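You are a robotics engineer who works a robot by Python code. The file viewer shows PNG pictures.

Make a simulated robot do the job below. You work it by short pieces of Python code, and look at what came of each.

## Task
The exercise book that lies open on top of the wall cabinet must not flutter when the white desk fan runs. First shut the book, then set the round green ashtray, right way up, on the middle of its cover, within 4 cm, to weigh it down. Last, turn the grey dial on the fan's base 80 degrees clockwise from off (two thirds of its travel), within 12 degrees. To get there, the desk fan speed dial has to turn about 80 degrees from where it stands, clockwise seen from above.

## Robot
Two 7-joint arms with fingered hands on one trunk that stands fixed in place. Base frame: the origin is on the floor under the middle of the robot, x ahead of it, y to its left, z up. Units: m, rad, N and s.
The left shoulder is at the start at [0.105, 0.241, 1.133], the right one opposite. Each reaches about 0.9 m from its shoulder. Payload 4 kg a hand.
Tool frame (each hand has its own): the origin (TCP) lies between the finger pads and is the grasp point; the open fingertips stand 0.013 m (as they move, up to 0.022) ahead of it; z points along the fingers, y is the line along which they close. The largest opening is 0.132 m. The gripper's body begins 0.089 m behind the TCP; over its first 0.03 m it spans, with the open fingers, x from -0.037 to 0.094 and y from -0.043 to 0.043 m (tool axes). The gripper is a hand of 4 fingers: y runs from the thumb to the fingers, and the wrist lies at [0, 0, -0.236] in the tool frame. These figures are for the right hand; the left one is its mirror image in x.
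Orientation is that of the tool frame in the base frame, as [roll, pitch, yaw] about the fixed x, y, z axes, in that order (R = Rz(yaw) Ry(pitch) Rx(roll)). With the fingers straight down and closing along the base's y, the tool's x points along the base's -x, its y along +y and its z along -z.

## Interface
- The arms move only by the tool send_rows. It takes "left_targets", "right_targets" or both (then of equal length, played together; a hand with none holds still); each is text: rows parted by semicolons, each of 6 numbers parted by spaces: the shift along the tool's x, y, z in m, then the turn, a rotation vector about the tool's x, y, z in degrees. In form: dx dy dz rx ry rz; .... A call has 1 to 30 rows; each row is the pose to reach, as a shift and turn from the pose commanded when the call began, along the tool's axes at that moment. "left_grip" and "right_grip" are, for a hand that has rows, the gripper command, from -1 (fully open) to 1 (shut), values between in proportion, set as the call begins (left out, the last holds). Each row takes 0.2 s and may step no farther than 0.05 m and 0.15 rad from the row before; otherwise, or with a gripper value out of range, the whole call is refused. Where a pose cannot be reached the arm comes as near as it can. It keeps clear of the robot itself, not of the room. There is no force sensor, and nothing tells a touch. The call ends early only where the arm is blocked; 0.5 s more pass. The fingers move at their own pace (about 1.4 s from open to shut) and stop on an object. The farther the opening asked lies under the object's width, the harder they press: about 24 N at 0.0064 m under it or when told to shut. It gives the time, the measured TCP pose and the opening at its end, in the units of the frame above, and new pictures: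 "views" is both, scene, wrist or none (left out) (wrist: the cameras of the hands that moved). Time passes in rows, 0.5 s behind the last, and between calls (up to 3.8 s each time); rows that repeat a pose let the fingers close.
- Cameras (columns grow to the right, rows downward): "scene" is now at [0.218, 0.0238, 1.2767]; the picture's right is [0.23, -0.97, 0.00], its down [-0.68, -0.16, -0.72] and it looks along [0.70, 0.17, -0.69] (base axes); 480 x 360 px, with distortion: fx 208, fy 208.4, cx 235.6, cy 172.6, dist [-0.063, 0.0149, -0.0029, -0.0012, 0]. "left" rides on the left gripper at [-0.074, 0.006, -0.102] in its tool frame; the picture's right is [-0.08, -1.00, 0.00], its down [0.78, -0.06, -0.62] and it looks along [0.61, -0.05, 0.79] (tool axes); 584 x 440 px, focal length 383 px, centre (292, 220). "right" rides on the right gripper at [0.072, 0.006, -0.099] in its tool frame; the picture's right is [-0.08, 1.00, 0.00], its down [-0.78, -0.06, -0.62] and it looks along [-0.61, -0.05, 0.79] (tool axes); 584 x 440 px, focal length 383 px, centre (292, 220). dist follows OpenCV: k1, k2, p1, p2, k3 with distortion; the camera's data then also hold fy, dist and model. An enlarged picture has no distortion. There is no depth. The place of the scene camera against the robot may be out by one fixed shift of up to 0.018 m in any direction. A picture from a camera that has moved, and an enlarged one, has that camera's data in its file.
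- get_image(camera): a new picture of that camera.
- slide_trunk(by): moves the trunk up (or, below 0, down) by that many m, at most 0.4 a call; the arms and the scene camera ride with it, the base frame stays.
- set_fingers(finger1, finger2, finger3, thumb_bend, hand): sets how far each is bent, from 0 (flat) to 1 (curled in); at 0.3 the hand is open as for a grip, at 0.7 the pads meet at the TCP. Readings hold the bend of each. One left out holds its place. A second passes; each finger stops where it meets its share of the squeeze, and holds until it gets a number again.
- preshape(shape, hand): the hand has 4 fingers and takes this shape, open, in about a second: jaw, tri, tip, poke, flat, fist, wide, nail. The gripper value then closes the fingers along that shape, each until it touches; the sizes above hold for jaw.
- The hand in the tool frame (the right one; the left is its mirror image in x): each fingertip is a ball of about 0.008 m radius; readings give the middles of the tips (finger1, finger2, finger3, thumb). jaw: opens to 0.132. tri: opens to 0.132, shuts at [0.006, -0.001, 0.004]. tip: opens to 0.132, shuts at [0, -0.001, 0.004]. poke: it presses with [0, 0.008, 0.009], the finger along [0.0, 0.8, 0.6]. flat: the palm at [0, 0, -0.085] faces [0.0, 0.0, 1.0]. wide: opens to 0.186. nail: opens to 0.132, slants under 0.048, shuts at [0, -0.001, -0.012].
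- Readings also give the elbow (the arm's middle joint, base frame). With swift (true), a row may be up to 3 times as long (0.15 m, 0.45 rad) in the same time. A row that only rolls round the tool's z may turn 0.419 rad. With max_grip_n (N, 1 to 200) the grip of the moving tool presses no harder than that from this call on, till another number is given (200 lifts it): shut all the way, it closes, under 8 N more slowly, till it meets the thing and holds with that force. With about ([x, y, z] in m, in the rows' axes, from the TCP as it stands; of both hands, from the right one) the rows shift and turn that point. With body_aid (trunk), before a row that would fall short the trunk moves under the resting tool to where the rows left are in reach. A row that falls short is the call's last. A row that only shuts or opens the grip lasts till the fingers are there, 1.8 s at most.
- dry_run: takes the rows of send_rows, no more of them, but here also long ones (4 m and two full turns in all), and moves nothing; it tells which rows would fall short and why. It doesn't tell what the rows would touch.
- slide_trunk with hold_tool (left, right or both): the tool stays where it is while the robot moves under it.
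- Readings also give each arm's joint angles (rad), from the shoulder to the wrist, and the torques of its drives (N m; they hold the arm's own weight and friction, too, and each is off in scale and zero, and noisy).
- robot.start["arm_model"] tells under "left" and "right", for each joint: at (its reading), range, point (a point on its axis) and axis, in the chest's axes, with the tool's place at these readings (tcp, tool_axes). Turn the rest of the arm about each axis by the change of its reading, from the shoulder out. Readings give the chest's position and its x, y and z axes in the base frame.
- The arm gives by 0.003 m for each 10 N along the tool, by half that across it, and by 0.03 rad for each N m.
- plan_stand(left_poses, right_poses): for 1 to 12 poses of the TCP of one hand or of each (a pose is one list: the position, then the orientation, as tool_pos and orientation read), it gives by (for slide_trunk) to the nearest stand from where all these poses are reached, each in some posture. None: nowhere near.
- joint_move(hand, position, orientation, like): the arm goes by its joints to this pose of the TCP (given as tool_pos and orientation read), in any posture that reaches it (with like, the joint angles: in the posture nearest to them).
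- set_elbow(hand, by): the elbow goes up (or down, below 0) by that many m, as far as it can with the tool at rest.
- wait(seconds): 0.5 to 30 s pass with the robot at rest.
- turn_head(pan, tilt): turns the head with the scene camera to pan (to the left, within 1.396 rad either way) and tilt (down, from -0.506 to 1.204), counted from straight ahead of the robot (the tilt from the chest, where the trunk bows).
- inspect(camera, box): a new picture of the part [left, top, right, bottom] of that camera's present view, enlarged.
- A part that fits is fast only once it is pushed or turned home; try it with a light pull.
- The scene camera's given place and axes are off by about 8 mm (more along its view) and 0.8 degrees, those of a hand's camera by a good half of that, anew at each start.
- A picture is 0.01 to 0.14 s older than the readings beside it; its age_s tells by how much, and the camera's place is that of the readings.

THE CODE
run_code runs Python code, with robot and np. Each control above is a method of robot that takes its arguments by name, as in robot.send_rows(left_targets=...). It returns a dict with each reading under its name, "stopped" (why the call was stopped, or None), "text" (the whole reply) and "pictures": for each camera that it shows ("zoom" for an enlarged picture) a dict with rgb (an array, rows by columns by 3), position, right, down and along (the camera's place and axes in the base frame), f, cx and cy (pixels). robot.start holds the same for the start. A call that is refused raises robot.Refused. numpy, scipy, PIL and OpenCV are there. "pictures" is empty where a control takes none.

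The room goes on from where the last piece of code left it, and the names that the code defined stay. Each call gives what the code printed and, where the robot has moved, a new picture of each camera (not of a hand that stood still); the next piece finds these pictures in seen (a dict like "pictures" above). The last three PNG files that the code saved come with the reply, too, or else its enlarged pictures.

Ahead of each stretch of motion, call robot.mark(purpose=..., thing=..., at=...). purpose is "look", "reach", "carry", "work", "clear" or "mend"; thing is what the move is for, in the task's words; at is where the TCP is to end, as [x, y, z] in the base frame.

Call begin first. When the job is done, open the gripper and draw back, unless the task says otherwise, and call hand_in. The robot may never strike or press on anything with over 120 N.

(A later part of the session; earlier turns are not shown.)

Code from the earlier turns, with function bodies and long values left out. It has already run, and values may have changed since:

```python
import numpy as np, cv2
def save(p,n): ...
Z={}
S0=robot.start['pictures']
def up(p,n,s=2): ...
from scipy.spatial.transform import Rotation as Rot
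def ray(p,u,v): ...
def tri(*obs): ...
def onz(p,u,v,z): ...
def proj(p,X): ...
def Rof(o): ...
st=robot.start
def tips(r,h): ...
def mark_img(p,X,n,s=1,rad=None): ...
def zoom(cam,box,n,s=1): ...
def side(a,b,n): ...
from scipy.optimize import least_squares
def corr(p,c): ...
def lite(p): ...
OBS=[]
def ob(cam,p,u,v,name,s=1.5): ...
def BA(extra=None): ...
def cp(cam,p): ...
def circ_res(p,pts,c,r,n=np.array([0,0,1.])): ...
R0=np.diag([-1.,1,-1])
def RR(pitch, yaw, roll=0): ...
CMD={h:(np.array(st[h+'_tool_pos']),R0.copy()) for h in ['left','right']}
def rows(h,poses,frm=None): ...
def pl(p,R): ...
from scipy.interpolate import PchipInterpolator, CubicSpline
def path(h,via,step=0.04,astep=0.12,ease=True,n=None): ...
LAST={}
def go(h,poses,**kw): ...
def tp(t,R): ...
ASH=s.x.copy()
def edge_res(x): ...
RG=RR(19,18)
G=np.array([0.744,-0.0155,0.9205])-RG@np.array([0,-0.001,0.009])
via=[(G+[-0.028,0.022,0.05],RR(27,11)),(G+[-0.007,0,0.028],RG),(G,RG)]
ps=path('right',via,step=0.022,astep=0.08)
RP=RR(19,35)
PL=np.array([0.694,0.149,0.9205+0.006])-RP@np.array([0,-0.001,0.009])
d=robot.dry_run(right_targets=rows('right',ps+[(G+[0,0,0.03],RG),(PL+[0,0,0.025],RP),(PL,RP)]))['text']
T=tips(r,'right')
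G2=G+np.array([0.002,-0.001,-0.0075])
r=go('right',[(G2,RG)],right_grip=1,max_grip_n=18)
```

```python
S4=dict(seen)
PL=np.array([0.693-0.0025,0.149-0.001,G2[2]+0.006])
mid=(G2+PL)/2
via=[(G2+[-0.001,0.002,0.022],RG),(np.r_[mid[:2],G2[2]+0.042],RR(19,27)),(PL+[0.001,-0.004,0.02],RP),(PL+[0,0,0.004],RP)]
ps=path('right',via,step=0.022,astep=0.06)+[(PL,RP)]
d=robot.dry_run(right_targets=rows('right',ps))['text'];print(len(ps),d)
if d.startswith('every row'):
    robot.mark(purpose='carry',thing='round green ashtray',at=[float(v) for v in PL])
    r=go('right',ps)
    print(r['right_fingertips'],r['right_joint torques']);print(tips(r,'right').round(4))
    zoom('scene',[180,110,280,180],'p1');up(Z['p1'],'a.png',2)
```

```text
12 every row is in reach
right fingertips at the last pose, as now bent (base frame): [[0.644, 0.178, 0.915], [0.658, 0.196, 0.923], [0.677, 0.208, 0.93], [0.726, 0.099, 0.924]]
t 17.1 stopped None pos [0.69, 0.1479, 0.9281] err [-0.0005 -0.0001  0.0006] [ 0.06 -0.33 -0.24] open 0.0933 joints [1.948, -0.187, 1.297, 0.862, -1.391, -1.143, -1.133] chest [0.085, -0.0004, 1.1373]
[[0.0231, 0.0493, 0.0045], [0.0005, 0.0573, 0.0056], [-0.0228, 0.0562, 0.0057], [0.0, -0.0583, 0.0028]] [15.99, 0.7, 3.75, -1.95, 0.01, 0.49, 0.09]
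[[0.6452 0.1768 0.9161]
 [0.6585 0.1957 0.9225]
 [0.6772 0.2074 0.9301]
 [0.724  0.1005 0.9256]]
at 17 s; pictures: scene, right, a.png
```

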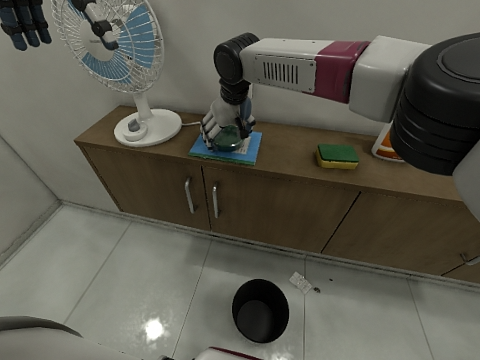

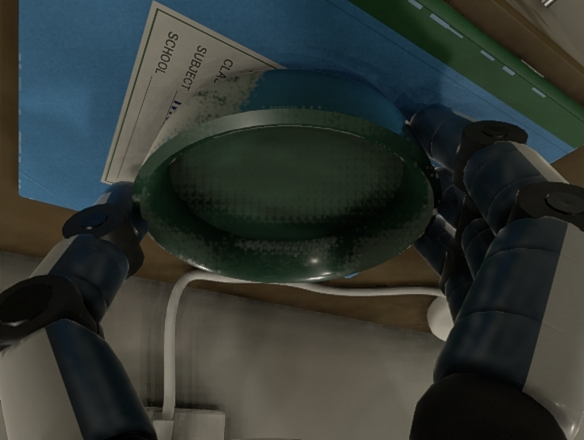

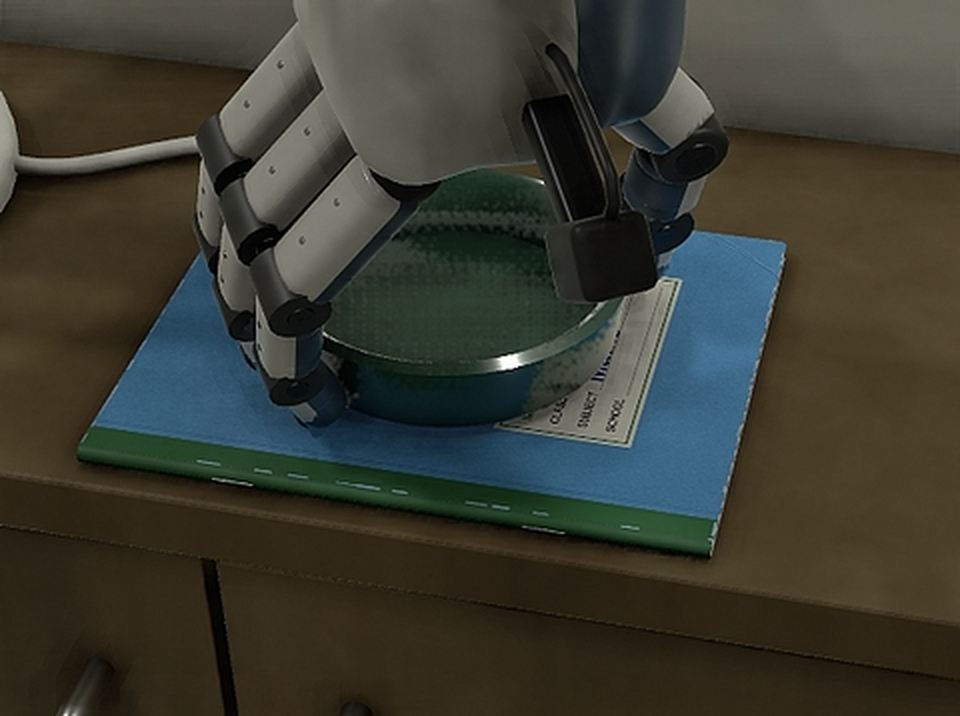

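```python
def campic(h,p,R,ref):
    # predicted camera for a tool pose, from the start picture
    p0=np.array(st[h+'_tool_pos']);Rs=Rof(st[h+'_orientation']);q=dict(cp(h,S0[h]));M=R@Rs.T
    q['position']=p+M@(q['position']-p0)
    for k in ['right','down','along']: q[k]=M@q[k]
    return q
pts=np.array([[0.665,0.426,0.95],[0.66,0.426,1.05],[0.62,0.426,1.2]])
for E,pit,yaw in [((0.58,0.03,1.03),30,55),((0.56,0.0,1.04),35,55),((0.60,0.03,1.04),30,65),((0.60,0.02,1.04),35,65),((0.60,0.0,1.04),35,70)]:
    RE=RR(pit,yaw);E=np.array(E)
    via=[(PL+[-0.006,-0.004,0.045],RP),(E,RE)]
    ps=[(PL,RP)]*2+path('right',via,step=0.035,astep=0.11)
    print(E,pit,yaw,proj(campic('right',E,RE,None),pts).round(0).tolist(),robot.dry_run(right_targets=rows('right',ps))['text'].split('\n')[0])
```

```text
[0.58 0.03 1.03] 30 55 [[427.0, 259.0], [444.0, 337.0], [510.0, 489.0]] every row is in reach
[0.56 0.   1.04] 35 55 [[418.0, 233.0], [431.0, 304.0], [482.0, 433.0]] every row is in reach
[0.6  0.03 1.04] 30 65 [[387.0, 256.0], [400.0, 331.0], [456.0, 473.0]] every row is in reach
[0.6  0.02 1.04] 35 65 [[387.0, 232.0], [399.0, 305.0], [448.0, 435.0]] every row is in reach
[0.6  0.   1.04] 35 70 [[365.0, 238.0], [374.0, 307.0], [418.0, 429.0]] every row is in reach
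at 17 s; pictures: scene
```

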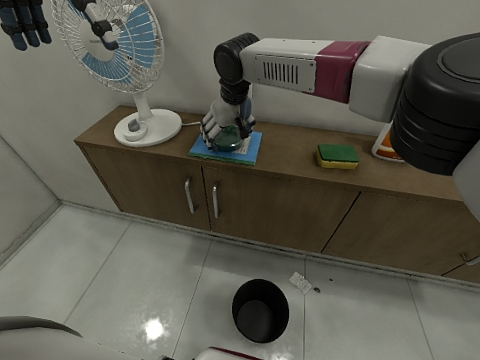

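```python
E=np.array([0.59,0.0,1.04]);RE=RR(35,66)
ps=[(PL,RP)]*2+path('right',[(PL+[-0.006,-0.004,0.045],RP),(E,RE)],step=0.033,astep=0.11)
robot.mark(purpose='clear',thing='round green ashtray',at=[float(v) for v in E])
r=go('right',ps,right_grip=-1)
zoom('scene',[180,110,280,180],'p2');up(Z['p2'],'a.png',2)
zoom('right',[330,195,430,270],'rd');up(Z['rd'],'b.png',2)
zoom('right',[270,190,500,440],'rf');up(Z['rf'],'c.png',2)
```

```text
t 21.0 stopped None pos [0.5896, -0.0016, 1.0413] err [-0.0004 -0.0016  0.0013] [-0.22 -0.09 -0.19] open 0.132 joints [2.072, 0.6, 1.508, 1.808, -1.361, -1.004, -1.503] chest [0.0852, 0.0006, 1.136]
at 21 s; pictures: scene, right, a.png, b.png, c.png
```

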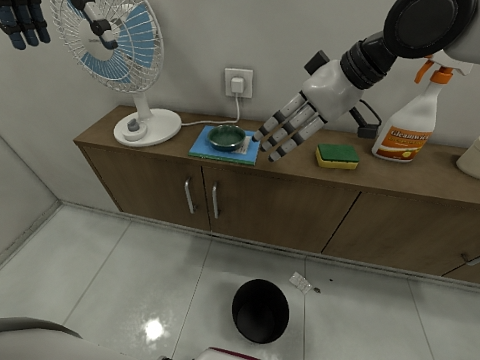

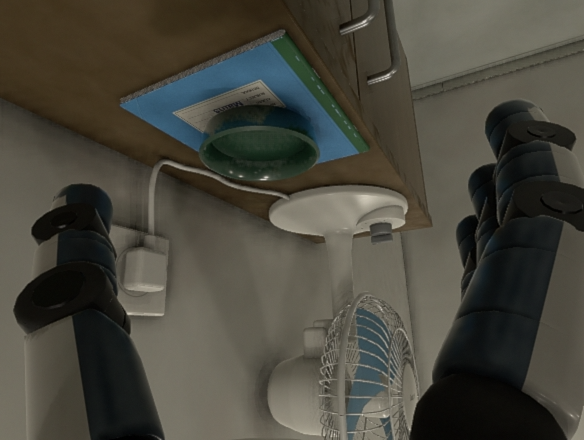

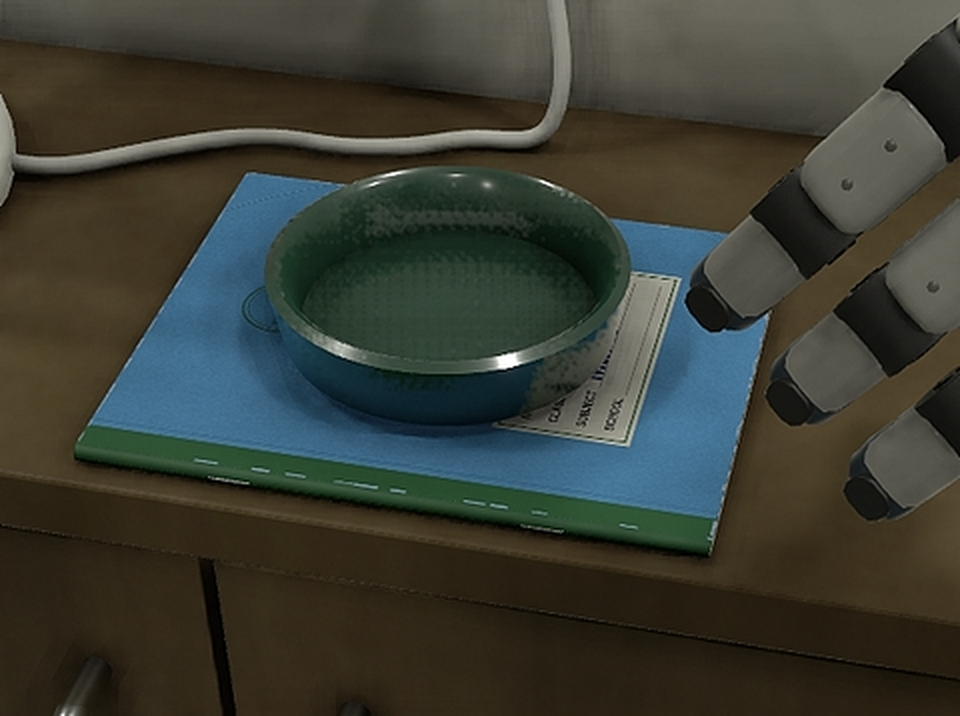

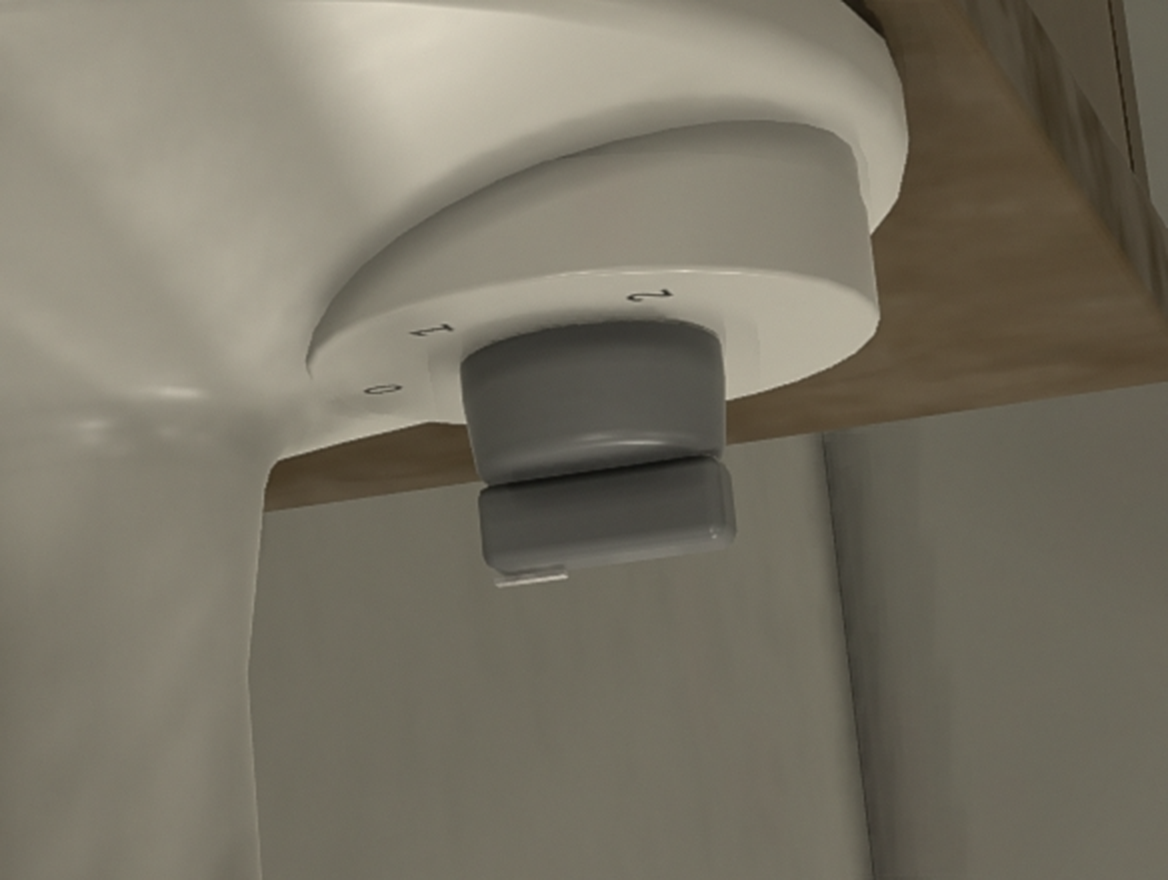

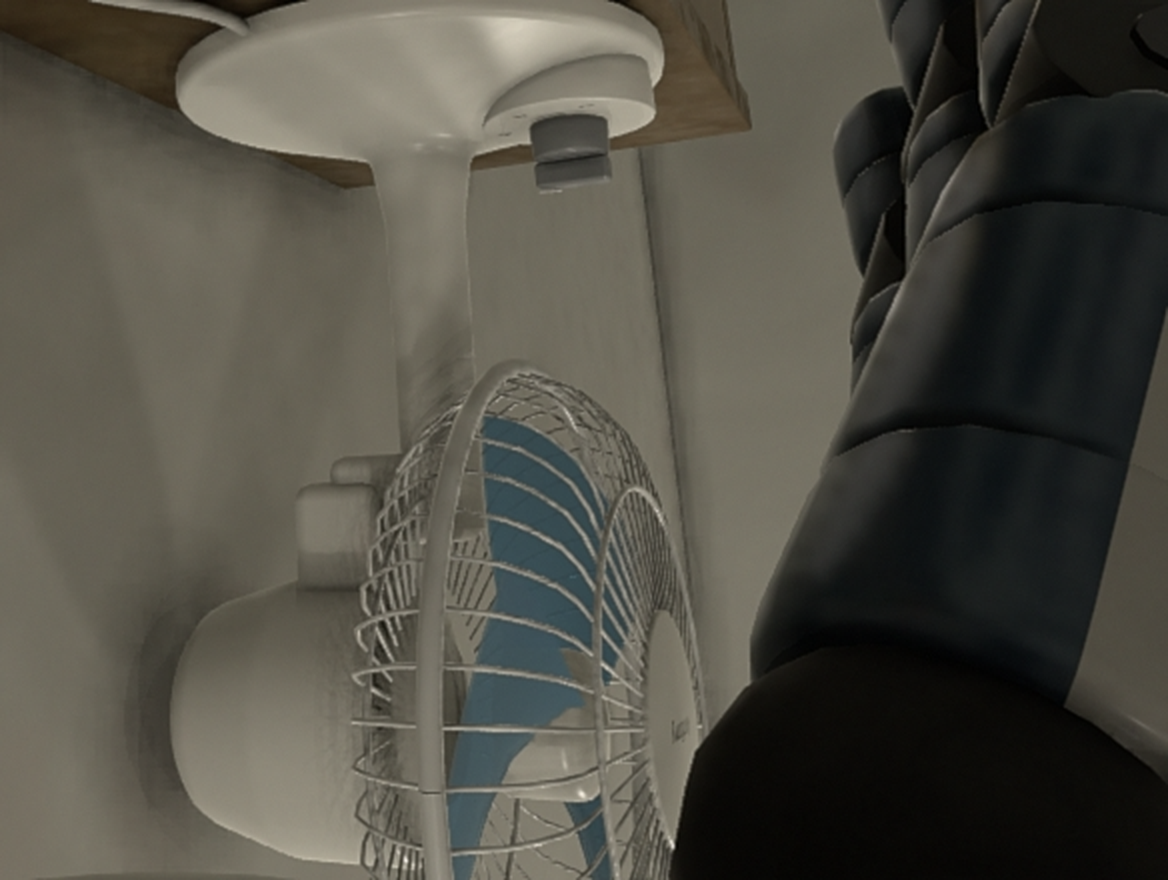

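```python
S5=dict(seen)
for n,a,b in [('n0',(560,291),(382,389)),('n1',(638,349),(432,329)),('n2',(549,436),(649,294)),('pt',(467,186),(497,584)),('pb',(433,208),(566,577))]:
    ob('scene',Z['dial'],a[0]/2,a[1]/2,n,2);ob('right',Z['rd'],b[0]/2,b[1]/2,n,2)
ob('scene',Z['fan'],194/2,244/2,'cabBL',1.5);ob('right',Z['rf'],345/2,188/2,'cabBL',1.5)
ob('scene',S0['scene'],221/3-.33,420/3-.33,'cabFL',1);ob('right',Z['rf'],751/2,128/2,'cabFL',1.5)
ob('right',S5['right'],167,240,'sock',1.5);ob('right',S5['right'],151,234,'plug',1.5)
ob('scene',Z['p2'],247/2,173/2,'kFL',1.5);ob('scene',Z['p1'],784/2,243/2,'kFR',1.5);ob('right',S5['right'],120,105,'kFR',1);ob('right',Z['rash2'],1088/2,481/2,'kFR',2.5)
OBS[:]=[o for o in OBS if o[4]!='kFL']
ob('scene',Z['cage'],833/2,281/2,'rimmark',1.5);ob('right',Z['rf'],432/2,793/2,'rimmark',1.5)
ob('scene',Z['cage'],358/2,284/2,'A',3);ob('right',Z['rf'],685/2,732/2,'A',3)
C,P=BA()
pd_=cp('scene',Z['dial']);prd=cp('right',Z['rd'])
p1=np.array([(248,418),(275,365),(340,318),(600,277),(670,305),(697,350),(660,410),(560,470),(400,497),(290,475)])/2
p2=np.array([(310,366),(400,305),(520,279),(640,270),(760,272),(850,290),(877,320),(820,368),(740,397)])/2
s=least_squares(lambda x:circ_res(pd_,p1,x[:3],x[3])+circ_res(prd,p2,x[:3],x[3]),[.665,.42,.93,.035]);print('ped',s.x.round(4),s.fun.round(4));PED=s.x
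pe=np.array([(265,275),(632,272),(460,166),(440,375),(330,190),(570,188),(320,350),(570,345)])/2
s=least_squares(lambda x:circ_res(cp('scene',Z['p2']),pe,np.r_[x[:2],0.935],x[2]),[.69,.15,.05]);print('ash now',s.x.round(4))
print([onz(cp('scene',Z['p2']),u/2,v/2,0.906) for u,v in [(247,173),(76,449),(712,544)]],onz(cp('scene',Z['p1']),392,121.5,0.906))
```

```text
cost 386.2600931490339
scene [ 0.0064  0.004   0.0023 -0.0275  0.0124  0.0037]
right [ 0.0001 -0.0003 -0.0244  0.0135 -0.0106 -0.0154]
left [-0.0008 -0.0033 -0.0039 -0.0033 -0.0016 -0.0015]
A [0.6477 0.439  1.1596] [0.0028 0.0037 0.0016]
bFR [0.7544 0.0541 0.9051] [0.0035 0.0012 0.0033]
bNR [0.6029 0.0529 0.9118] [0.0025 0.0012 0.0036]
cL [0.4672 0.2404 0.897 ] [0.0009 0.0008 0.0014]
cR [0.4657 0.0558 0.8975] [0.0009 0.0007 0.0011]
cabBL [0.8677 0.6435 0.8725] [0.004  0.0051 0.0035]
cabFL [0.619  0.6439 0.8751] [0.0023 0.0069 0.0034]
f1 [ 0.5952 -0.2967  0.0027] [0.0032 0.0022 0.0029]
f2 [ 0.6505 -0.34    0.0023] [0.0033 0.0023 0.003 ]
f3 [ 0.6585 -0.2066  0.0023] [0.0032 0.0022 0.003 ]
f4 [ 0.6336 -0.3654  0.0043] [0.0033 0.0023 0.003 ]
gap [ 0.5931 -0.2143  0.8871] [0.0028 0.0022 0.0037]
gapb [ 0.5886 -0.2223  0.5369] [0.0039 0.0031 0.0099]
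kFR [0.7858 0.0555 0.8878] [0.0021 0.0009 0.0019]
n0 [0.6956 0.4317 0.9188] [0.0013 0.0019 0.0018]
n1 [0.6814 0.4081 0.9191] [0.0012 0.0017 0.0017]
n2 [0.6535 0.4082 0.9194] [0.0011 0.0017 0.0017]
pb [0.6733 0.431  0.9481] [0.0013 0.0018 0.0016]
plug [0.8238 0.1471 0.9773] [0.0022 0.0013 0.0014]
pt [0.6821 0.4303 0.9477] [0.0013 0.0018 0.0016]
rimmark [0.6916 0.2891 1.1595] [0.0016 0.0016 0.0011]
sock [0.7977 0.1009 0.9903] [0.0019 0.0011 0.0013]
[('scene', 'R3', [-2.1, 0.6]), ('right', 'R0', [-1.8, 3.0]), ('right', 'R1', [-0.8, 2.0]), ('right', 'R3', [3.5, 2.0]), ('scene', 'sock', [-2.3, 0.5]), ('right', 'sock', [4.6, -10.7]), ('right', 'plug', [-1.4, 3.4]), ('right', 'sock', [3.9, 9.7]), ('right', 'plug', [-1.8, -3.5]), ('right', 'sock', [-16.7, -4.4]), ('right', 'plug', [6.7, 0.9]), ('scene', 'kFR', [1.3, -3.0]), ('right', 'kFR', [0.3, -1.8])]
ped [0.6679 0.4316 0.9181 0.0355] [ 0.0005  0.0005  0.     -0.001  -0.      0.0011  0.0001 -0.0005 -0.0015
 -0.0007  0.0002  0.0005 -0.0002 -0.0011  0.0001  0.0016  0.0014 -0.0004
 -0.0006]
ash now [0.678  0.1443 0.0523]
[array([0.7517, 0.2329, 0.906 ]), array([0.6071, 0.235 , 0.906 ]), array([0.6092, 0.054 , 0.906 ])] [0.7537 0.0542 0.906 ]
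at 21 s; pictures: none, as the robot has not moved
```

```python
OBS[:]=[o for o in OBS if not(o[4]=='sock' and o[1] is S5['right'])]
C,P=BA()
pd_=cp('scene',Z['dial']);prd=cp('right',Z['rd'])
s=least_squares(lambda x:circ_res(pd_,p1,x[:3],x[3])+circ_res(prd,p2,x[:3],x[3]),[.665,.42,.93,.035]);print('ped',s.x.round(4),s.fun.round(4));PED=s.x
s=least_squares(lambda x:circ_res(cp('scene',Z['p2']),pe,np.r_[x[:2],0.935],x[2]),[.69,.15,.05]);print('ash now',s.x.round(4))
print([onz(cp('scene',Z['p2']),u/2,v/2,0.906) for u,v in [(247,173),(76,449),(712,544)]],onz(cp('scene',Z['p1']),392,121.5,0.906))
def ony(p,u,v,y):
    o,d=ray(p,u,v);return (o+d*(y-o[1])/d[1]).round(4)
print('dial side',[ony(prd,u/2,v/2,PED[1]).tolist() for u,v in [(461,368),(723,345),(480,480),(725,452),(481,490),(486,572),(736,542)]])
prf=cp('right',Z['rf'])
print('column',[ony(prf,u/2,v/2,PED[1]).tolist() for u,v in [(471,155),(467,230),(476,370)]])
print('cage',[ony(prf,u/2,v/2,PED[1]).tolist() for u,v in [(515,360),(570,385),(615,425),(650,480),(685,570),(705,720)]])
pcg=cp('scene',Z['cage'])
nx=np.array([1.,0,0])
ra=np.array([(849,360),(835,520),(780,600),(660,643),(810,180),(720,0),(480,612)])/2
rb=np.array([(515,360),(470,400),(437,500),(420,650),(425,860),(550,378)])/2
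def rr_(x):
    n=Rot.from_euler('yz',x[4:6]).apply(nx);out=[]
    an=np.linspace(0,2*np.pi,1500);a=np.cross(n,[0,0,1]);a/=np.linalg.norm(a);b=np.cross(n,a)
    X=x[:3]+x[3]*(np.outer(np.cos(an),a)+np.outer(np.sin(an),b))
    for p,pts in [(pcg,ra),(prf,rb)]:
        uv=proj(p,X);out+=[np.min(np.linalg.norm(uv-q,axis=1)) for q in pts]
    return np.r_[out,x[4:]*30]
s=least_squares(rr_,[.68,.425,1.17,.14,0,0],diff_step=1e-3,x_scale=0.01);print('rim',s.x.round(4),s.fun.round(1))
```

```text
cost 22.998441227984774
scene [ 0.0079  0.0093  0.0093 -0.0024  0.0082  0.0024]
right [ 0.0019  0.001  -0.0135 -0.006  -0.0031 -0.0143]
left [-0.0004 -0.0033 -0.0051  0.0041  0.0016 -0.0044]
A [0.6437 0.4334 1.1664] [0.0028 0.0036 0.0016]
bFR [0.7674 0.0581 0.9078] [0.0035 0.0012 0.0032]
bNR [0.6187 0.0569 0.9077] [0.0026 0.0012 0.0035]
cL [0.473  0.2405 0.9011] [0.0009 0.0008 0.0014]
cR [0.4721 0.0578 0.9011] [0.001  0.0007 0.0011]
cabBL [0.8537 0.6265 0.8968] [0.0038 0.0049 0.0033]
cabFL [0.6148 0.6255 0.8963] [0.0022 0.0065 0.0032]
f1 [ 0.6291 -0.287   0.0022] [0.0034 0.0023 0.0029]
f2 [ 0.6847 -0.3301  0.002 ] [0.0035 0.0024 0.0029]
f3 [ 0.6924 -0.197   0.0021] [0.0034 0.0022 0.0029]
f4 [ 0.6677 -0.3554  0.0039] [0.0035 0.0024 0.0029]
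gap [ 0.6111 -0.2133  0.8798] [0.0029 0.0021 0.0036]
gapb [ 0.6143 -0.2187  0.5252] [0.0041 0.0031 0.0098]
kFR [0.7719 0.058  0.9056] [0.002  0.0009 0.0018]
n0 [0.6896 0.4226 0.935 ] [0.0013 0.0018 0.0017]
n1 [0.676  0.3997 0.9349] [0.0012 0.0017 0.0017]
n2 [0.6492 0.3998 0.9348] [0.0011 0.0016 0.0016]
pb [0.6682 0.4224 0.9626] [0.0012 0.0017 0.0016]
plug [0.8244 0.1485 0.9859] [0.0021 0.0013 0.0013]
pt [0.6767 0.4217 0.9623] [0.0013 0.0017 0.0016]
rimmark [0.6879 0.2874 1.1649] [0.0016 0.0016 0.001 ]
sock [0.8405 0.1072 0.9807] [0.0028 0.0012 0.0015]
[]
ped [0.6623 0.4218 0.9343 0.0348] [ 0.0001  0.0002  0.0002 -0.0008 -0.0005  0.0005  0.0001  0.0006 -0.0002
 -0.0003 -0.      0.0007  0.0004 -0.0007 -0.0004  0.0002 -0.0002 -0.0006
  0.0008]
ash now [0.6922 0.149  0.0539]
[array([0.7701, 0.2403, 0.906 ]), array([0.6192, 0.2396, 0.906 ]), array([0.6206, 0.0573, 0.906 ])] [0.7709 0.0585 0.906 ]
dial side [[0.6789, 0.4218, 0.9342], [0.6459, 0.4218, 0.9364], [0.6777, 0.4218, 0.949], [0.647, 0.4218, 0.9499], [0.6777, 0.4218, 0.9503], [0.678, 0.4218, 0.9608], [0.6468, 0.4218, 0.9612]]
column [[0.7052, 0.4218, 0.9421], [0.7094, 0.4218, 0.9742], [0.71, 0.4218, 1.0325]]
cage [[0.6933, 0.4218, 1.0296], [0.6718, 0.4218, 1.041], [0.6557, 0.4218, 1.0573], [0.6446, 0.4218, 1.0782], [0.6354, 0.4218, 1.1105], [0.6344, 0.4218, 1.1613]]
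rim [ 0.6832  0.4195  1.1639  0.1342 -0.0118  0.0554] [ 2.2  1.4  1.6  0.8  0.7  1.2  4.5  0.7  0.4  0.5  0.9  1.   5.3 -0.4
  1.7]
at 21 s; pictures: none, as the robot has not moved
```

```python
rR=LAST['r']
zoom('scene',[245,30,395,170],'hand');
pR=np.array(rR['right_tool_pos']);RRr=Rof(rR['right_orientation'])
g=[[x,0.03,z] for x in [-0.08,-0.04,0,0.04,0.08] for z in [0,-0.05,-0.1,-0.15,-0.2]]
mark_img(cp('scene',Z['hand']),pR+np.array(g)@RRr.T,'a.png',2)
ph=cp('scene',Z['hand'])
def intool(p,u,v,pp,R,ax,val):
    o,d=ray(p,u,v);o=R.T@(o-pp);d=R.T@d;return (o+d*(val-o[ax])/d[ax]).round(3)
print([intool(cp('scene',S5['scene']),u,v,pR,RRr,1,0.0).tolist() for u,v in [(303,68),(321,51),(329,58),(310,75),(358,135),(378,128)]])
def RL(pitch,yaw): return RR(pitch,yaw,180)
D=np.array([0.6623,0.4220,0.9447])
for pit in [40,45,50]:
  for y0 in [30,40]:
    pre=[((0.48,0.35,1.14),RR(0,-60)),((0.48,0.34,1.08),RR(0,-120)),(D-RL(pit,y0)@[0,0,0.08],RL(pit,y0))]
    tr=[(D-RL(pit,y)@[0,0,0.004],RL(pit,y)) for y in np.linspace(y0,y0-85,5)]
    print(pit,y0,robot.dry_run(left_targets=rows('left',pre+tr))['text'].split('\n')[0])
```

```text
[[-0.057, 0.0, -0.1], [-0.055, 0.0, -0.136], [-0.04, -0.0, -0.138], [-0.042, 0.0, -0.102], [0.082, 0.0, -0.101], [0.088, 0.0, -0.131]]
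40 30 left hand would fall short: row 1, 2, 3 (row 1: the arm would meet the robot's body; short by 0.048 m and 0.733 rad; another posture of the arm reaches the last pose; with body_aid the robot looks for a place from which the rows are in reach)
40 40 left hand would fall short: row 1, 2, 3 (row 1: the arm would meet the robot's body; short by 0.048 m and 0.733 rad; another posture of the arm reaches the last pose; with body_aid the robot looks for a place from which the rows are in reach)
45 30 left hand would fall short: row 1, 2, 3 (row 1: the arm would meet the robot's body; short by 0.048 m and 0.733 rad; another posture of the arm reaches the last pose; with body_aid the robot looks for a place from which the rows are in reach)
45 40 left hand would fall short: row 1, 2, 3, 4 (row 1: the arm would meet the robot's body; short by 0.048 m and 0.733 rad; another posture of the arm reaches the last pose; with body_aid the robot looks for a place from which the rows are in reach)
50 30 left hand would fall short: row 1, 2, 3, 4 (row 1: the arm would meet the robot's body; short by 0.048 m and 0.733 rad; another posture of the arm reaches the last pose; with body_aid the robot looks for a place from which the rows are in reach)
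50 40 left hand would fall short: row 1, 2, 3, 4 (row 1: the arm would meet the robot's body; short by 0.048 m and 0.733 rad; another posture of the arm reaches the last pose; with body_aid the robot looks for a place from which the rows are in reach)
at 21 s; pictures: scene, a.png
```

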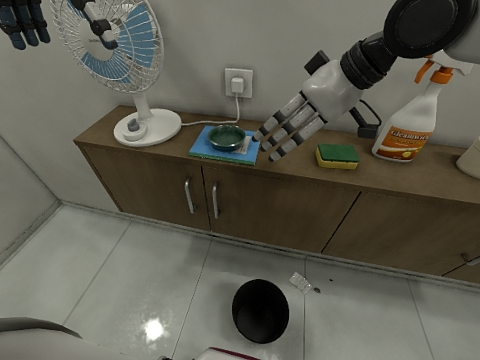

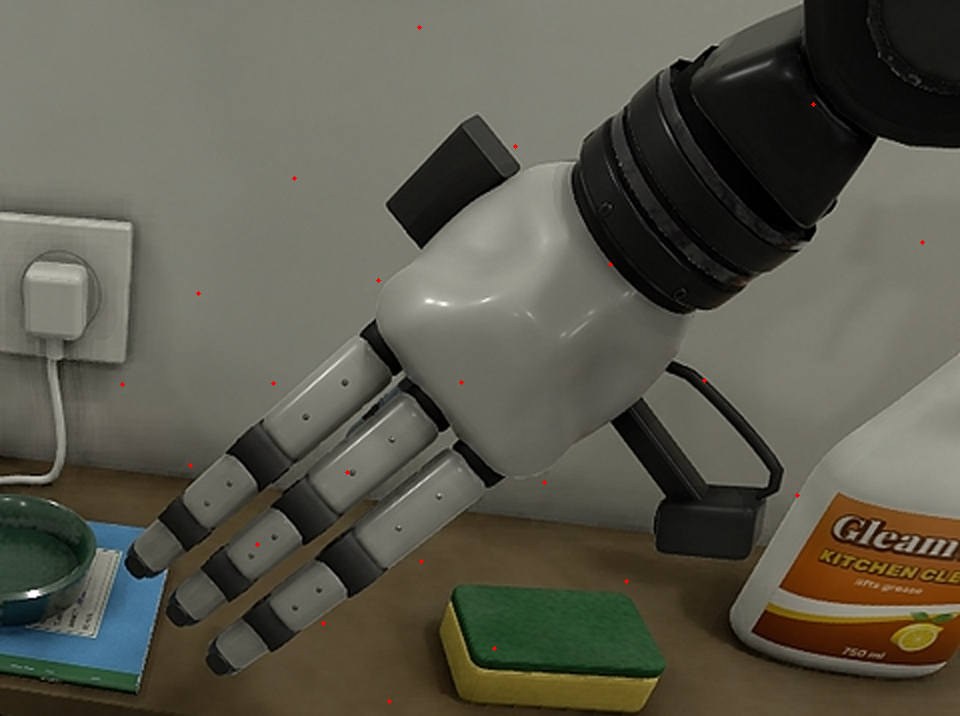

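```python
AM=st['arm_model']['left']
def fk(q,rd):
    Rm=np.eye(3);t=np.zeros(3);pts=[]
    for i in range(7):
        a=np.array(AM['axis'][i]);c=np.array(AM['point'][i]);pts.append(Rm@c+t)
        Ri=Rot.from_rotvec(a/np.linalg.norm(a)*(q[i]-AM['at'][i])).as_matrix()
        t=Rm@(c-Ri@c)+t;Rm=Rm@Ri
    A=np.array(rd['chest axes']).T;c0=np.array(rd['chest position'])
    return c0+A@(Rm@AM['tcp']+t),A@Rm@np.array(AM['tool_axes']).T,np.array([c0+A@p for p in pts])
p,R,J=fk(rR['left_joint angles'],rR);print(p,R.round(3),J.round(3),rR['left_tool_pos'],rR['left_joint angles'])
lo,hi=np.array(AM['range']).T
def ik(p,R,q0,w=0.003,fix=None):
    def f(q):
        a,B,_=fk(q,rR)
        return np.r_[a-p,0.3*Rot.from_matrix(B@R.T).as_rotvec(),w*(q-q0)]
    s=least_squares(f,np.clip(q0,lo+.01,hi-.01),bounds=(lo,hi));return s.x,np.linalg.norm(s.fun[:6])
rng=np.random.default_rng(0)
for y in [35,-5,-48]:
    Rg=RL(45,y);pg=D-Rg@[0,0,0.004];sol=[]
    for k in range(25):
        q,e=ik(pg,Rg,rng.uniform(lo,hi),w=0.0005)
        if e<0.001: sol.append(np.r_[q,fk(q,rR)[2][3]])
    print(y);print(np.array(sorted(sol,key=lambda v:v[2])).round(2))
```

```text
[0.51881434 0.35482308 1.19516013] [[-1.    -0.001  0.   ]
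 [-0.001  1.     0.001]
 [-0.     0.001 -1.   ]] [[0.105 0.171 1.132]
 [0.105 0.242 1.132]
 [0.144 0.215 1.223]
 [0.258 0.172 1.432]
 [0.348 0.224 1.451]
 [0.519 0.355 1.432]
 [0.519 0.355 1.376]] [0.5192, 0.3532, 1.1945] [2.955, -0.262, -0.702, 1.506, 0.452, -1.482, 0.918]
35
[[ 1.04 -0.4  -2.51  1.93 -0.72  1.5   1.29  0.36  0.12  0.93]
 [-0.94  2.1  -2.14  1.93 -2.27 -1.28  0.09  0.29  0.53  1.19]
 [-1.15  2.05 -1.87  1.93 -2.32 -1.37  0.01  0.29  0.53  1.16]
 [ 2.55 -0.26 -0.47  1.93  2.73 -0.2   2.63  0.37  0.17  1.34]
 [ 2.55 -0.25 -0.47  1.93  2.74 -0.2   2.61  0.37  0.17  1.34]
 [ 2.55 -0.25 -0.47  1.93 -0.38  0.2  -0.56  0.37  0.17  1.34]
 [ 2.59 -0.16 -0.38  1.93  0.08  0.19 -1.09  0.36  0.2   1.36]
 [ 2.6  -0.13 -0.36  1.93  0.24  0.19 -1.27  0.36  0.21  1.36]
 [ 2.67  0.14 -0.14  1.93 -2.2  -0.38  0.95  0.34  0.29  1.38]
 [ 2.69  0.35  0.02  1.93  1.04  0.57 -2.46  0.33  0.36  1.37]
 [ 2.44  0.92  0.65  1.93 -2.19 -1.12  0.22  0.3   0.5   1.25]
 [ 2.31  1.    0.85  1.93  0.91  1.22 -3.    0.29  0.52  1.22]
 [ 2.31  1.    0.85  1.93  0.91  1.22 -3.    0.29  0.52  1.22]
 [ 2.31  1.    0.85  1.93  0.91  1.22 -3.    0.29  0.52  1.22]
 [ 2.31  1.    0.85  1.93  0.91  1.22 -3.    0.29  0.52  1.22]
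 [ 2.11  1.07  1.11  1.93 -2.29 -1.32  0.05  0.29  0.53  1.18]
 [ 1.58  1.1   1.78  1.93  0.71  1.51  3.    0.28  0.53  1.1 ]
 [ 1.58  1.1   1.78  1.93  0.71  1.51  3.    0.28  0.53  1.1 ]
 [ 1.22  1.02  2.24  1.93  0.59  1.63  2.84  0.28  0.52  1.04]
 [ 1.15  0.99  2.34  1.93  0.55  1.66  2.79  0.28  0.52  1.03]
 [ 1.    0.88  2.57  1.93  0.44  1.73  2.66  0.29  0.5   0.99]]
-5
[[-0.57  1.9  -2.57  1.9   1.18  0.6   2.35  0.21  0.56  1.2 ]
 [-0.57  1.9  -2.57  1.9   1.18  0.6   2.35  0.21  0.56  1.2 ]
 [-0.64  1.88 -2.48  1.9   1.17  0.64  2.32  0.21  0.56  1.19]
 [-1.15  1.78 -1.85  1.9   1.14  0.79  2.22  0.21  0.57  1.14]
 [ 2.23 -0.3  -1.01  1.9  -1.01  1.16 -0.32  0.41  0.16  1.26]
 [ 2.35 -0.22 -0.87  1.9  -1.06  1.03 -0.41  0.4   0.19  1.3 ]
 [ 2.45 -0.12 -0.74  1.9   2.03 -0.9   2.65  0.39  0.22  1.32]
 [ 2.65  0.17 -0.46  1.9  -1.18  0.55 -0.73  0.34  0.31  1.37]
 [ 2.79  0.59 -0.16  1.9   2.46 -0.14  1.58  0.28  0.44  1.35]
 [ 2.79  0.6  -0.15  1.9   2.52 -0.13  1.51  0.28  0.44  1.35]
 [ 2.81  0.73 -0.06  1.9   0.45  0.12 -2.8   0.26  0.47  1.33]
 [ 2.8   0.91  0.09  1.9  -2.07 -0.26 -0.41  0.24  0.51  1.3 ]
 [ 2.76  1.04  0.23  1.9  -1.98 -0.4  -0.61  0.23  0.54  1.26]
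 [ 2.73  1.11  0.31  1.9   1.18  0.46  2.46  0.22  0.54  1.25]
 [ 1.85  1.36  1.45  1.9   1.13  0.82  2.2   0.21  0.57  1.13]
 [ 1.5   1.36  1.85  1.9   1.11  0.89  2.15  0.2   0.57  1.11]
 [ 1.31  1.34  2.08  1.9  -2.04 -0.94 -1.02  0.2   0.57  1.1 ]
 [ 1.3   1.34  2.08  1.9   1.1   0.94  2.13  0.2   0.57  1.1 ]
 [ 1.27  1.34  2.11  1.9   1.1   0.95  2.12  0.2   0.57  1.09]
 [ 1.22  1.33  2.18  1.9   1.09  0.96  2.11  0.2   0.57  1.09]
 [ 0.97  1.26  2.5   1.9   1.05  1.05  2.05  0.21  0.56  1.06]]
-48
[[-0.7   1.99 -2.57  1.42 -0.49 -0.77 -2.75  0.24  0.55  1.21]
 [-1.05  1.88 -2.02  1.43  2.32  0.88  0.59  0.23  0.56  1.16]
 [-1.15  1.87 -1.89  1.43  2.26  0.91  0.62  0.23  0.56  1.15]
 [ 1.72 -0.08 -1.61  1.42  2.33 -2.01  2.69  0.45  0.25  1.11]
 [ 1.96 -0.05 -1.3   1.42  2.   -1.79  2.54  0.45  0.25  1.18]
 [ 2.37  0.22 -0.71  1.43 -1.73  1.28 -0.67  0.39  0.33  1.29]
 [ 2.58  0.58 -0.27  1.43 -2.32  0.88 -0.45  0.32  0.44  1.31]
 [ 2.61  0.69 -0.15  1.42  0.6  -0.8   2.82  0.31  0.46  1.3 ]
 [ 2.61  0.71 -0.13  1.43 -2.58  0.79 -0.3   0.3   0.47  1.3 ]
 [ 2.62  0.82  0.01  1.42  0.31 -0.73  3.    0.28  0.49  1.28]
 [ 2.62  0.84  0.02  1.43 -2.86  0.73 -0.12  0.28  0.5   1.28]
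 [ 2.58  0.99  0.25  1.42 -0.1  -0.72 -3.    0.26  0.53  1.25]
 [ 2.23  1.23  0.92  1.42  2.42  0.84  0.54  0.24  0.56  1.17]
 [ 2.21  1.24  0.95  1.42  2.4   0.85  0.55  0.24  0.56  1.17]
 [ 2.03  1.27  1.19  1.42  2.29  0.89  0.61  0.23  0.56  1.15]
 [ 1.85  1.28  1.44  1.42 -0.95 -0.94 -2.49  0.23  0.56  1.14]
 [ 1.75  1.28  1.57  1.42  2.15  0.97  0.68  0.23  0.56  1.13]
 [ 1.66  1.28  1.69  1.42  2.11  0.99  0.69  0.23  0.56  1.12]
 [ 1.65  1.28  1.7   1.42  2.11  0.99  0.7   0.23  0.56  1.12]
 [ 1.34  1.25  2.12  1.42  1.96  1.09  0.75  0.23  0.56  1.09]
 [ 1.33  1.25  2.14  1.42  1.96  1.09  0.75  0.23  0.56  1.09]]
at 21 s; pictures: none, as the robot has not moved
```

```python
def hand_pts(op=0.07,spare=True):
    # (point, radius) in the left tool frame; camera on -x
    L=[]
    def seg(a,b,r,n=5):
        for s in np.linspace(0,1,n): L.append((np.array(a)*(1-s)+np.array(b)*s,r))
    t=op/2+0.008
    for sg in [1,-1]:
        seg([0,sg*t,0.005],[0,sg*(t+0.02),-0.015],0.011);seg([0,sg*(t+0.02),-0.015],[0,sg*max(t+0.025,0.06),-0.05],0.012);seg([0,sg*max(t+0.025,0.06),-0.05],[0,sg*0.03,-0.095],0.013)
    for x in [-0.023,0.023]:
        seg([x,0.03,-0.095],[x,0.08,-0.06],0.013);seg([x,0.08,-0.06],[x,0.103,-0.01],0.012)
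    for x in [-0.027,0,0.027]:
        for y in [-0.03,0,0.03]: seg([x,y,-0.1],[x,y,-0.15],0.014,4)
    seg([0,0,-0.16],[0,0,-0.25],0.05)
    seg([0.052,0,-0.108],[0.052,0,-0.132],0.012,3)
    seg([-0.078,0.006,-0.104],[-0.078,0.006,-0.125],0.02,3)
    return np.array([l[0] for l in L]),np.array([l[1] for l in L])
prof=np.array([(0.634,0),(0.635,0.054),(0.645,0.086),(0.656,0.107),(0.672,0.123),(0.683,0.138),(0.695,0.138),(0.72,0.11)])
pp=np.vstack([np.linspace(prof[i],prof[i+1],20) for i in range(len(prof)-1)])
def clear(p,R,op=0.07):
    X,rad=hand_pts(op);W=p+X@R.T
    rr=np.hypot(W[:,1]-0.422,W[:,2]-1.164)
    dc=np.min(np.hypot(W[:,0,None]-pp[:,0],rr[:,None]-pp[:,1]),1)-rad
    col=np.hypot(W[:,0]-0.728,W[:,1]-0.422)-0.023-rad
    rb=np.hypot(W[:,0]-0.728,W[:,1]-0.422);zb=np.interp(rb,[0,0.03,0.07,0.107,0.11],[0.935,0.93,0.92,0.912,0.9])
    tb=np.hypot(np.maximum(0.61-W[:,0],0),np.maximum(W[:,2]-zb,0))-rad
    return np.array([dc.min(),col.min(),tb.min()]).round(3)
for pit in [45,50,55,60]:
    print(pit,[clear(D-RL(pit,y)@[0,0,0.005],RL(pit,y),0.055).tolist() for y in [45,35,0,-40,-50]])
q0=np.array(rR['left_joint angles'])
for pit,y0 in [(52,35),(58,35),(52,25)]:
    Rg=RL(pit,y0);pg=D-Rg@[0,0,0.07]
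    q1,e=ik(pg,Rg,np.array([2.6,-0.1,-0.4,1.95,0,0.3,-1.1]));print(q1.round(2),e)
    js=[fk(q0+(q1-q0)*s,rR)[:2] for s in np.linspace(0,1,11)[1:]]
    print([(p.round(2).tolist(),clear(p,R,0.13)[0]) for p,R in js])
    tr=[(D-RL(pit,y)@[0,0,0.004],RL(pit,y)) for y in np.linspace(y0,y0-85,5)]
    print(robot.dry_run(left_targets=rows('left',js+tr))['text'].split('\n')[0])
```

```text
45 [[0.009, 0.014, 0.008], [0.013, 0.02, 0.01], [0.019, 0.041, 0.015], [0.011, 0.017, 0.009], [0.007, 0.011, 0.007]]
50 [[0.019, 0.014, 0.008], [0.023, 0.02, 0.01], [0.029, 0.041, 0.015], [0.021, 0.017, 0.009], [0.016, 0.011, 0.007]]
55 [[0.026, 0.014, 0.007], [0.032, 0.02, 0.01], [0.04, 0.041, 0.015], [0.031, 0.017, 0.009], [0.025, 0.011, 0.007]]
60 [[0.033, 0.014, 0.005], [0.039, 0.02, 0.007], [0.051, 0.041, 0.015], [0.04, 0.017, 0.009], [0.034, 0.011, 0.007]]
[ 2.72 -0.34 -0.36  2.17  0.14  0.35 -1.03] 1.9942574787104543e-05
[([0.54, 0.37, 1.16], np.float64(0.031)), ([0.55, 0.39, 1.13], np.float64(0.01)), ([0.56, 0.4, 1.11], np.float64(-0.01)), ([0.58, 0.41, 1.08], np.float64(-0.01)), ([0.59, 0.42, 1.06], np.float64(-0.011)), ([0.6, 0.42, 1.04], np.float64(-0.011)), ([0.6, 0.42, 1.03], np.float64(-0.011)), ([0.61, 0.42, 1.01], np.float64(-0.01)), ([0.61, 0.41, 1.0], np.float64(-0.008)), ([0.62, 0.39, 0.99], np.float64(0.035))]
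left hand would fall short: row 8 (row 8: the arm would meet the robot's body; short by 0.008 m and 0.14 rad; another posture of the arm reaches the last pose; with body_aid the robot looks for a place from which the rows are in reach)
[ 2.66 -0.4  -0.37  2.23  0.24  0.51 -1.04] 3.1308086876606175e-05
[([0.54, 0.37, 1.16], np.float64(0.028)), ([0.56, 0.39, 1.13], np.float64(0.005)), ([0.57, 0.4, 1.1], np.float64(-0.01)), ([0.58, 0.41, 1.07], np.float64(-0.011)), ([0.6, 0.42, 1.05], np.float64(-0.011)), ([0.6, 0.42, 1.03], np.float64(-0.011)), ([0.61, 0.42, 1.02], np.float64(-0.011)), ([0.61, 0.41, 1.0], np.float64(-0.011)), ([0.61, 0.4, 0.99], np.float64(0.001)), ([0.61, 0.39, 0.98], np.float64(0.045))]
left hand would fall short: row 7 (row 7: the arm would meet the robot's body; short by 0.016 m and 0.262 rad; another posture of the arm reaches the last pose; with body_aid the robot looks for a place from which the rows are in reach)
[ 2.77 -0.15 -0.36  2.22 -0.07  0.49 -1.14] 1.9918477963935247e-05
[([0.53, 0.38, 1.16], np.float64(0.03)), ([0.55, 0.41, 1.13], np.float64(0.016)), ([0.56, 0.43, 1.1], np.float64(-0.009)), ([0.57, 0.44, 1.08], np.float64(-0.01)), ([0.58, 0.45, 1.06], np.float64(-0.011)), ([0.59, 0.46, 1.04], np.float64(-0.012)), ([0.6, 0.45, 1.02], np.float64(-0.012)), ([0.6, 0.44, 1.01], np.float64(-0.01)), ([0.61, 0.42, 1.0], np.float64(-0.001)), ([0.61, 0.4, 0.99], np.float64(0.044))]
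every row is in reach
at 21 s; pictures: scene
```

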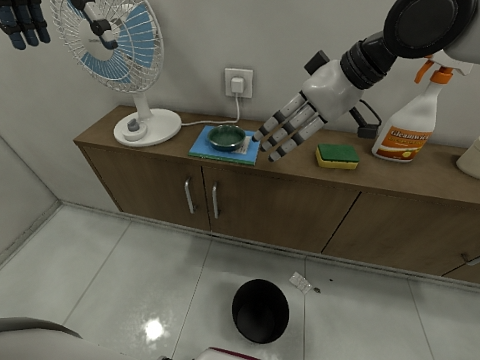

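```python
def slerp_tilt(spin,pit,az):
    # hand leaning by pit towards azimuth az, spun by 'spin' about its own axis from the start orientation (clockwise seen from above negative)
    ax=Rot.from_euler('z',az,degrees=True).apply([0,-1,0])
    return Rot.from_rotvec(ax*np.radians(pit)).as_matrix()@Rot.from_euler('z',spin,degrees=True).as_matrix()@R0
res={}
for pit,y0 in [(54,30),(52,25)]:
  Rg=RL(pit,y0);pg=D-Rg@[0,0,0.06]
  for ym,xm,e1,e2 in [(0.42,0.50,1,1),(0.46,0.50,1,1),(0.46,0.50,0.7,1.3),(0.42,0.51,0.7,1.3),(0.46,0.50,1.3,0.8),(0.50,0.50,1,1)]:
    f=CubicSpline([0,0.3,0.6,0.85,1],[CMD['left'][0],[xm,(ym*2+0.354)/3,1.11],[xm+0.015,ym,1.02],[0.575,(ym+pg[1])/2-0.01,0.988],pg],bc_type='natural')
    ps=[]
    for s in np.linspace(0,1,25)[1:]:
        u=min(s/0.92,1)
        ps.append((f(s),slerp_tilt((y0-180)*u**e2,pit*u**e1,y0*u**2)))
    tr=[(D-RL(pit,y)@[0,0,0.004],RL(pit,y)) for y in np.linspace(y0,y0-85,5)]
    cl=min(clear(p,R,0.13)[0] for p,R in ps)
    t=robot.dry_run(left_targets=rows('left',ps+tr))['text'].split('\n')[0]
    res[(pit,y0,ym,xm,e1,e2)]=ps
    print(pit,y0,ym,xm,e1,e2,cl,t[:170])
```

```text
54 30 0.42 0.5 1 1 0.026 left hand would fall short: row 2, 3, 4, 5, 6, 7, 8, 9, 10, 11, 12, 13, 14, 15, 16, 17, 18, 19, 20, 21, 22, 23, 24, 25 (row 2: the arm would meet the robot's body; short 
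54 30 0.46 0.5 1 1 0.022 left hand would fall short: row 19, 20, 21, 22, 23, 24, 25, 26, 27 (row 19: the arm would meet the robot's body; short by 0.014 m and 0.14 rad; another posture of the arm
54 30 0.46 0.5 0.7 1.3 0.018 left hand would fall short: row 1, 2, 3, 4, 5, 6, 7, 8, 9, 10, 11, 12, 13, 14, 15, 16, 17, 18, 19, 20, 21, 22, 23, 24, 25 (row 1: the arm would meet the robot's body; sho
54 30 0.42 0.51 0.7 1.3 0.02 left hand would fall short: row 1, 2, 3, 4, 5, 6, 7, 8, 9, 10, 11, 12, 13, 14, 15, 16, 17, 18, 19, 20, 21, 22, 23, 24, 25 (row 1: the arm would meet the robot's body; sho
54 30 0.46 0.5 1.3 0.8 0.025 left hand would fall short: row 19, 20, 21, 22, 23, 24, 25, 26, 27 (row 19: the arm would meet the robot's body; short by 0.006 m and 0.052 rad; another posture of the ar
54 30 0.5 0.5 1 1 0.019 left hand would fall short: row 19, 20, 21, 22, 23, 24, 25, 26, 27 (row 19: the arm would meet the robot's body; short by 0.004 m and 0.035 rad; another posture of the ar
52 25 0.42 0.5 1 1 0.028 left hand would fall short: row 2, 3, 4, 5, 6, 7, 8, 9, 10, 11, 12, 13, 14, 15, 16, 17, 18, 19, 20, 21, 22, 23, 24, 25 (row 2: the arm would meet the robot's body; short 
52 25 0.46 0.5 1 1 0.024 left hand would fall short: row 19, 20, 21, 22, 23, 24, 25, 26, 27 (row 19: the arm would meet the robot's body; short by 0.005 m and 0.052 rad; another posture of the ar
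52 25 0.46 0.5 0.7 1.3 0.02 left hand would fall short: row 1, 2, 3, 4, 5, 6, 7, 8, 9, 10, 11, 12, 13, 14, 15, 16, 17, 18, 19, 20, 21, 22, 23, 24, 25 (row 1: the arm would meet the robot's body; sho
52 25 0.42 0.51 0.7 1.3 0.02 left hand would fall short: row 1, 2, 3, 4, 5, 6, 7, 8, 9, 10, 11, 12, 13, 14, 15, 16, 17, 18, 19, 20, 21, 22, 23, 24, 25 (row 1: the arm would meet the robot's body; sho
52 25 0.46 0.5 1.3 0.8 0.025 left hand would fall short: row 19, 20, 21, 22, 23, 24, 25, 26, 27 (row 19: the arm would meet the robot's body; short by 0.004 m and 0.035 rad; another posture of the ar
52 25 0.5 0.5 1 1 0.022 left hand would fall short: row 20, 21, 22, 23, 24, 25, 26, 27 (row 20: the arm would meet the robot's body; short by 0.016 m and 0.14 rad; another posture of the arm rea
at 21 s; pictures: scene
```

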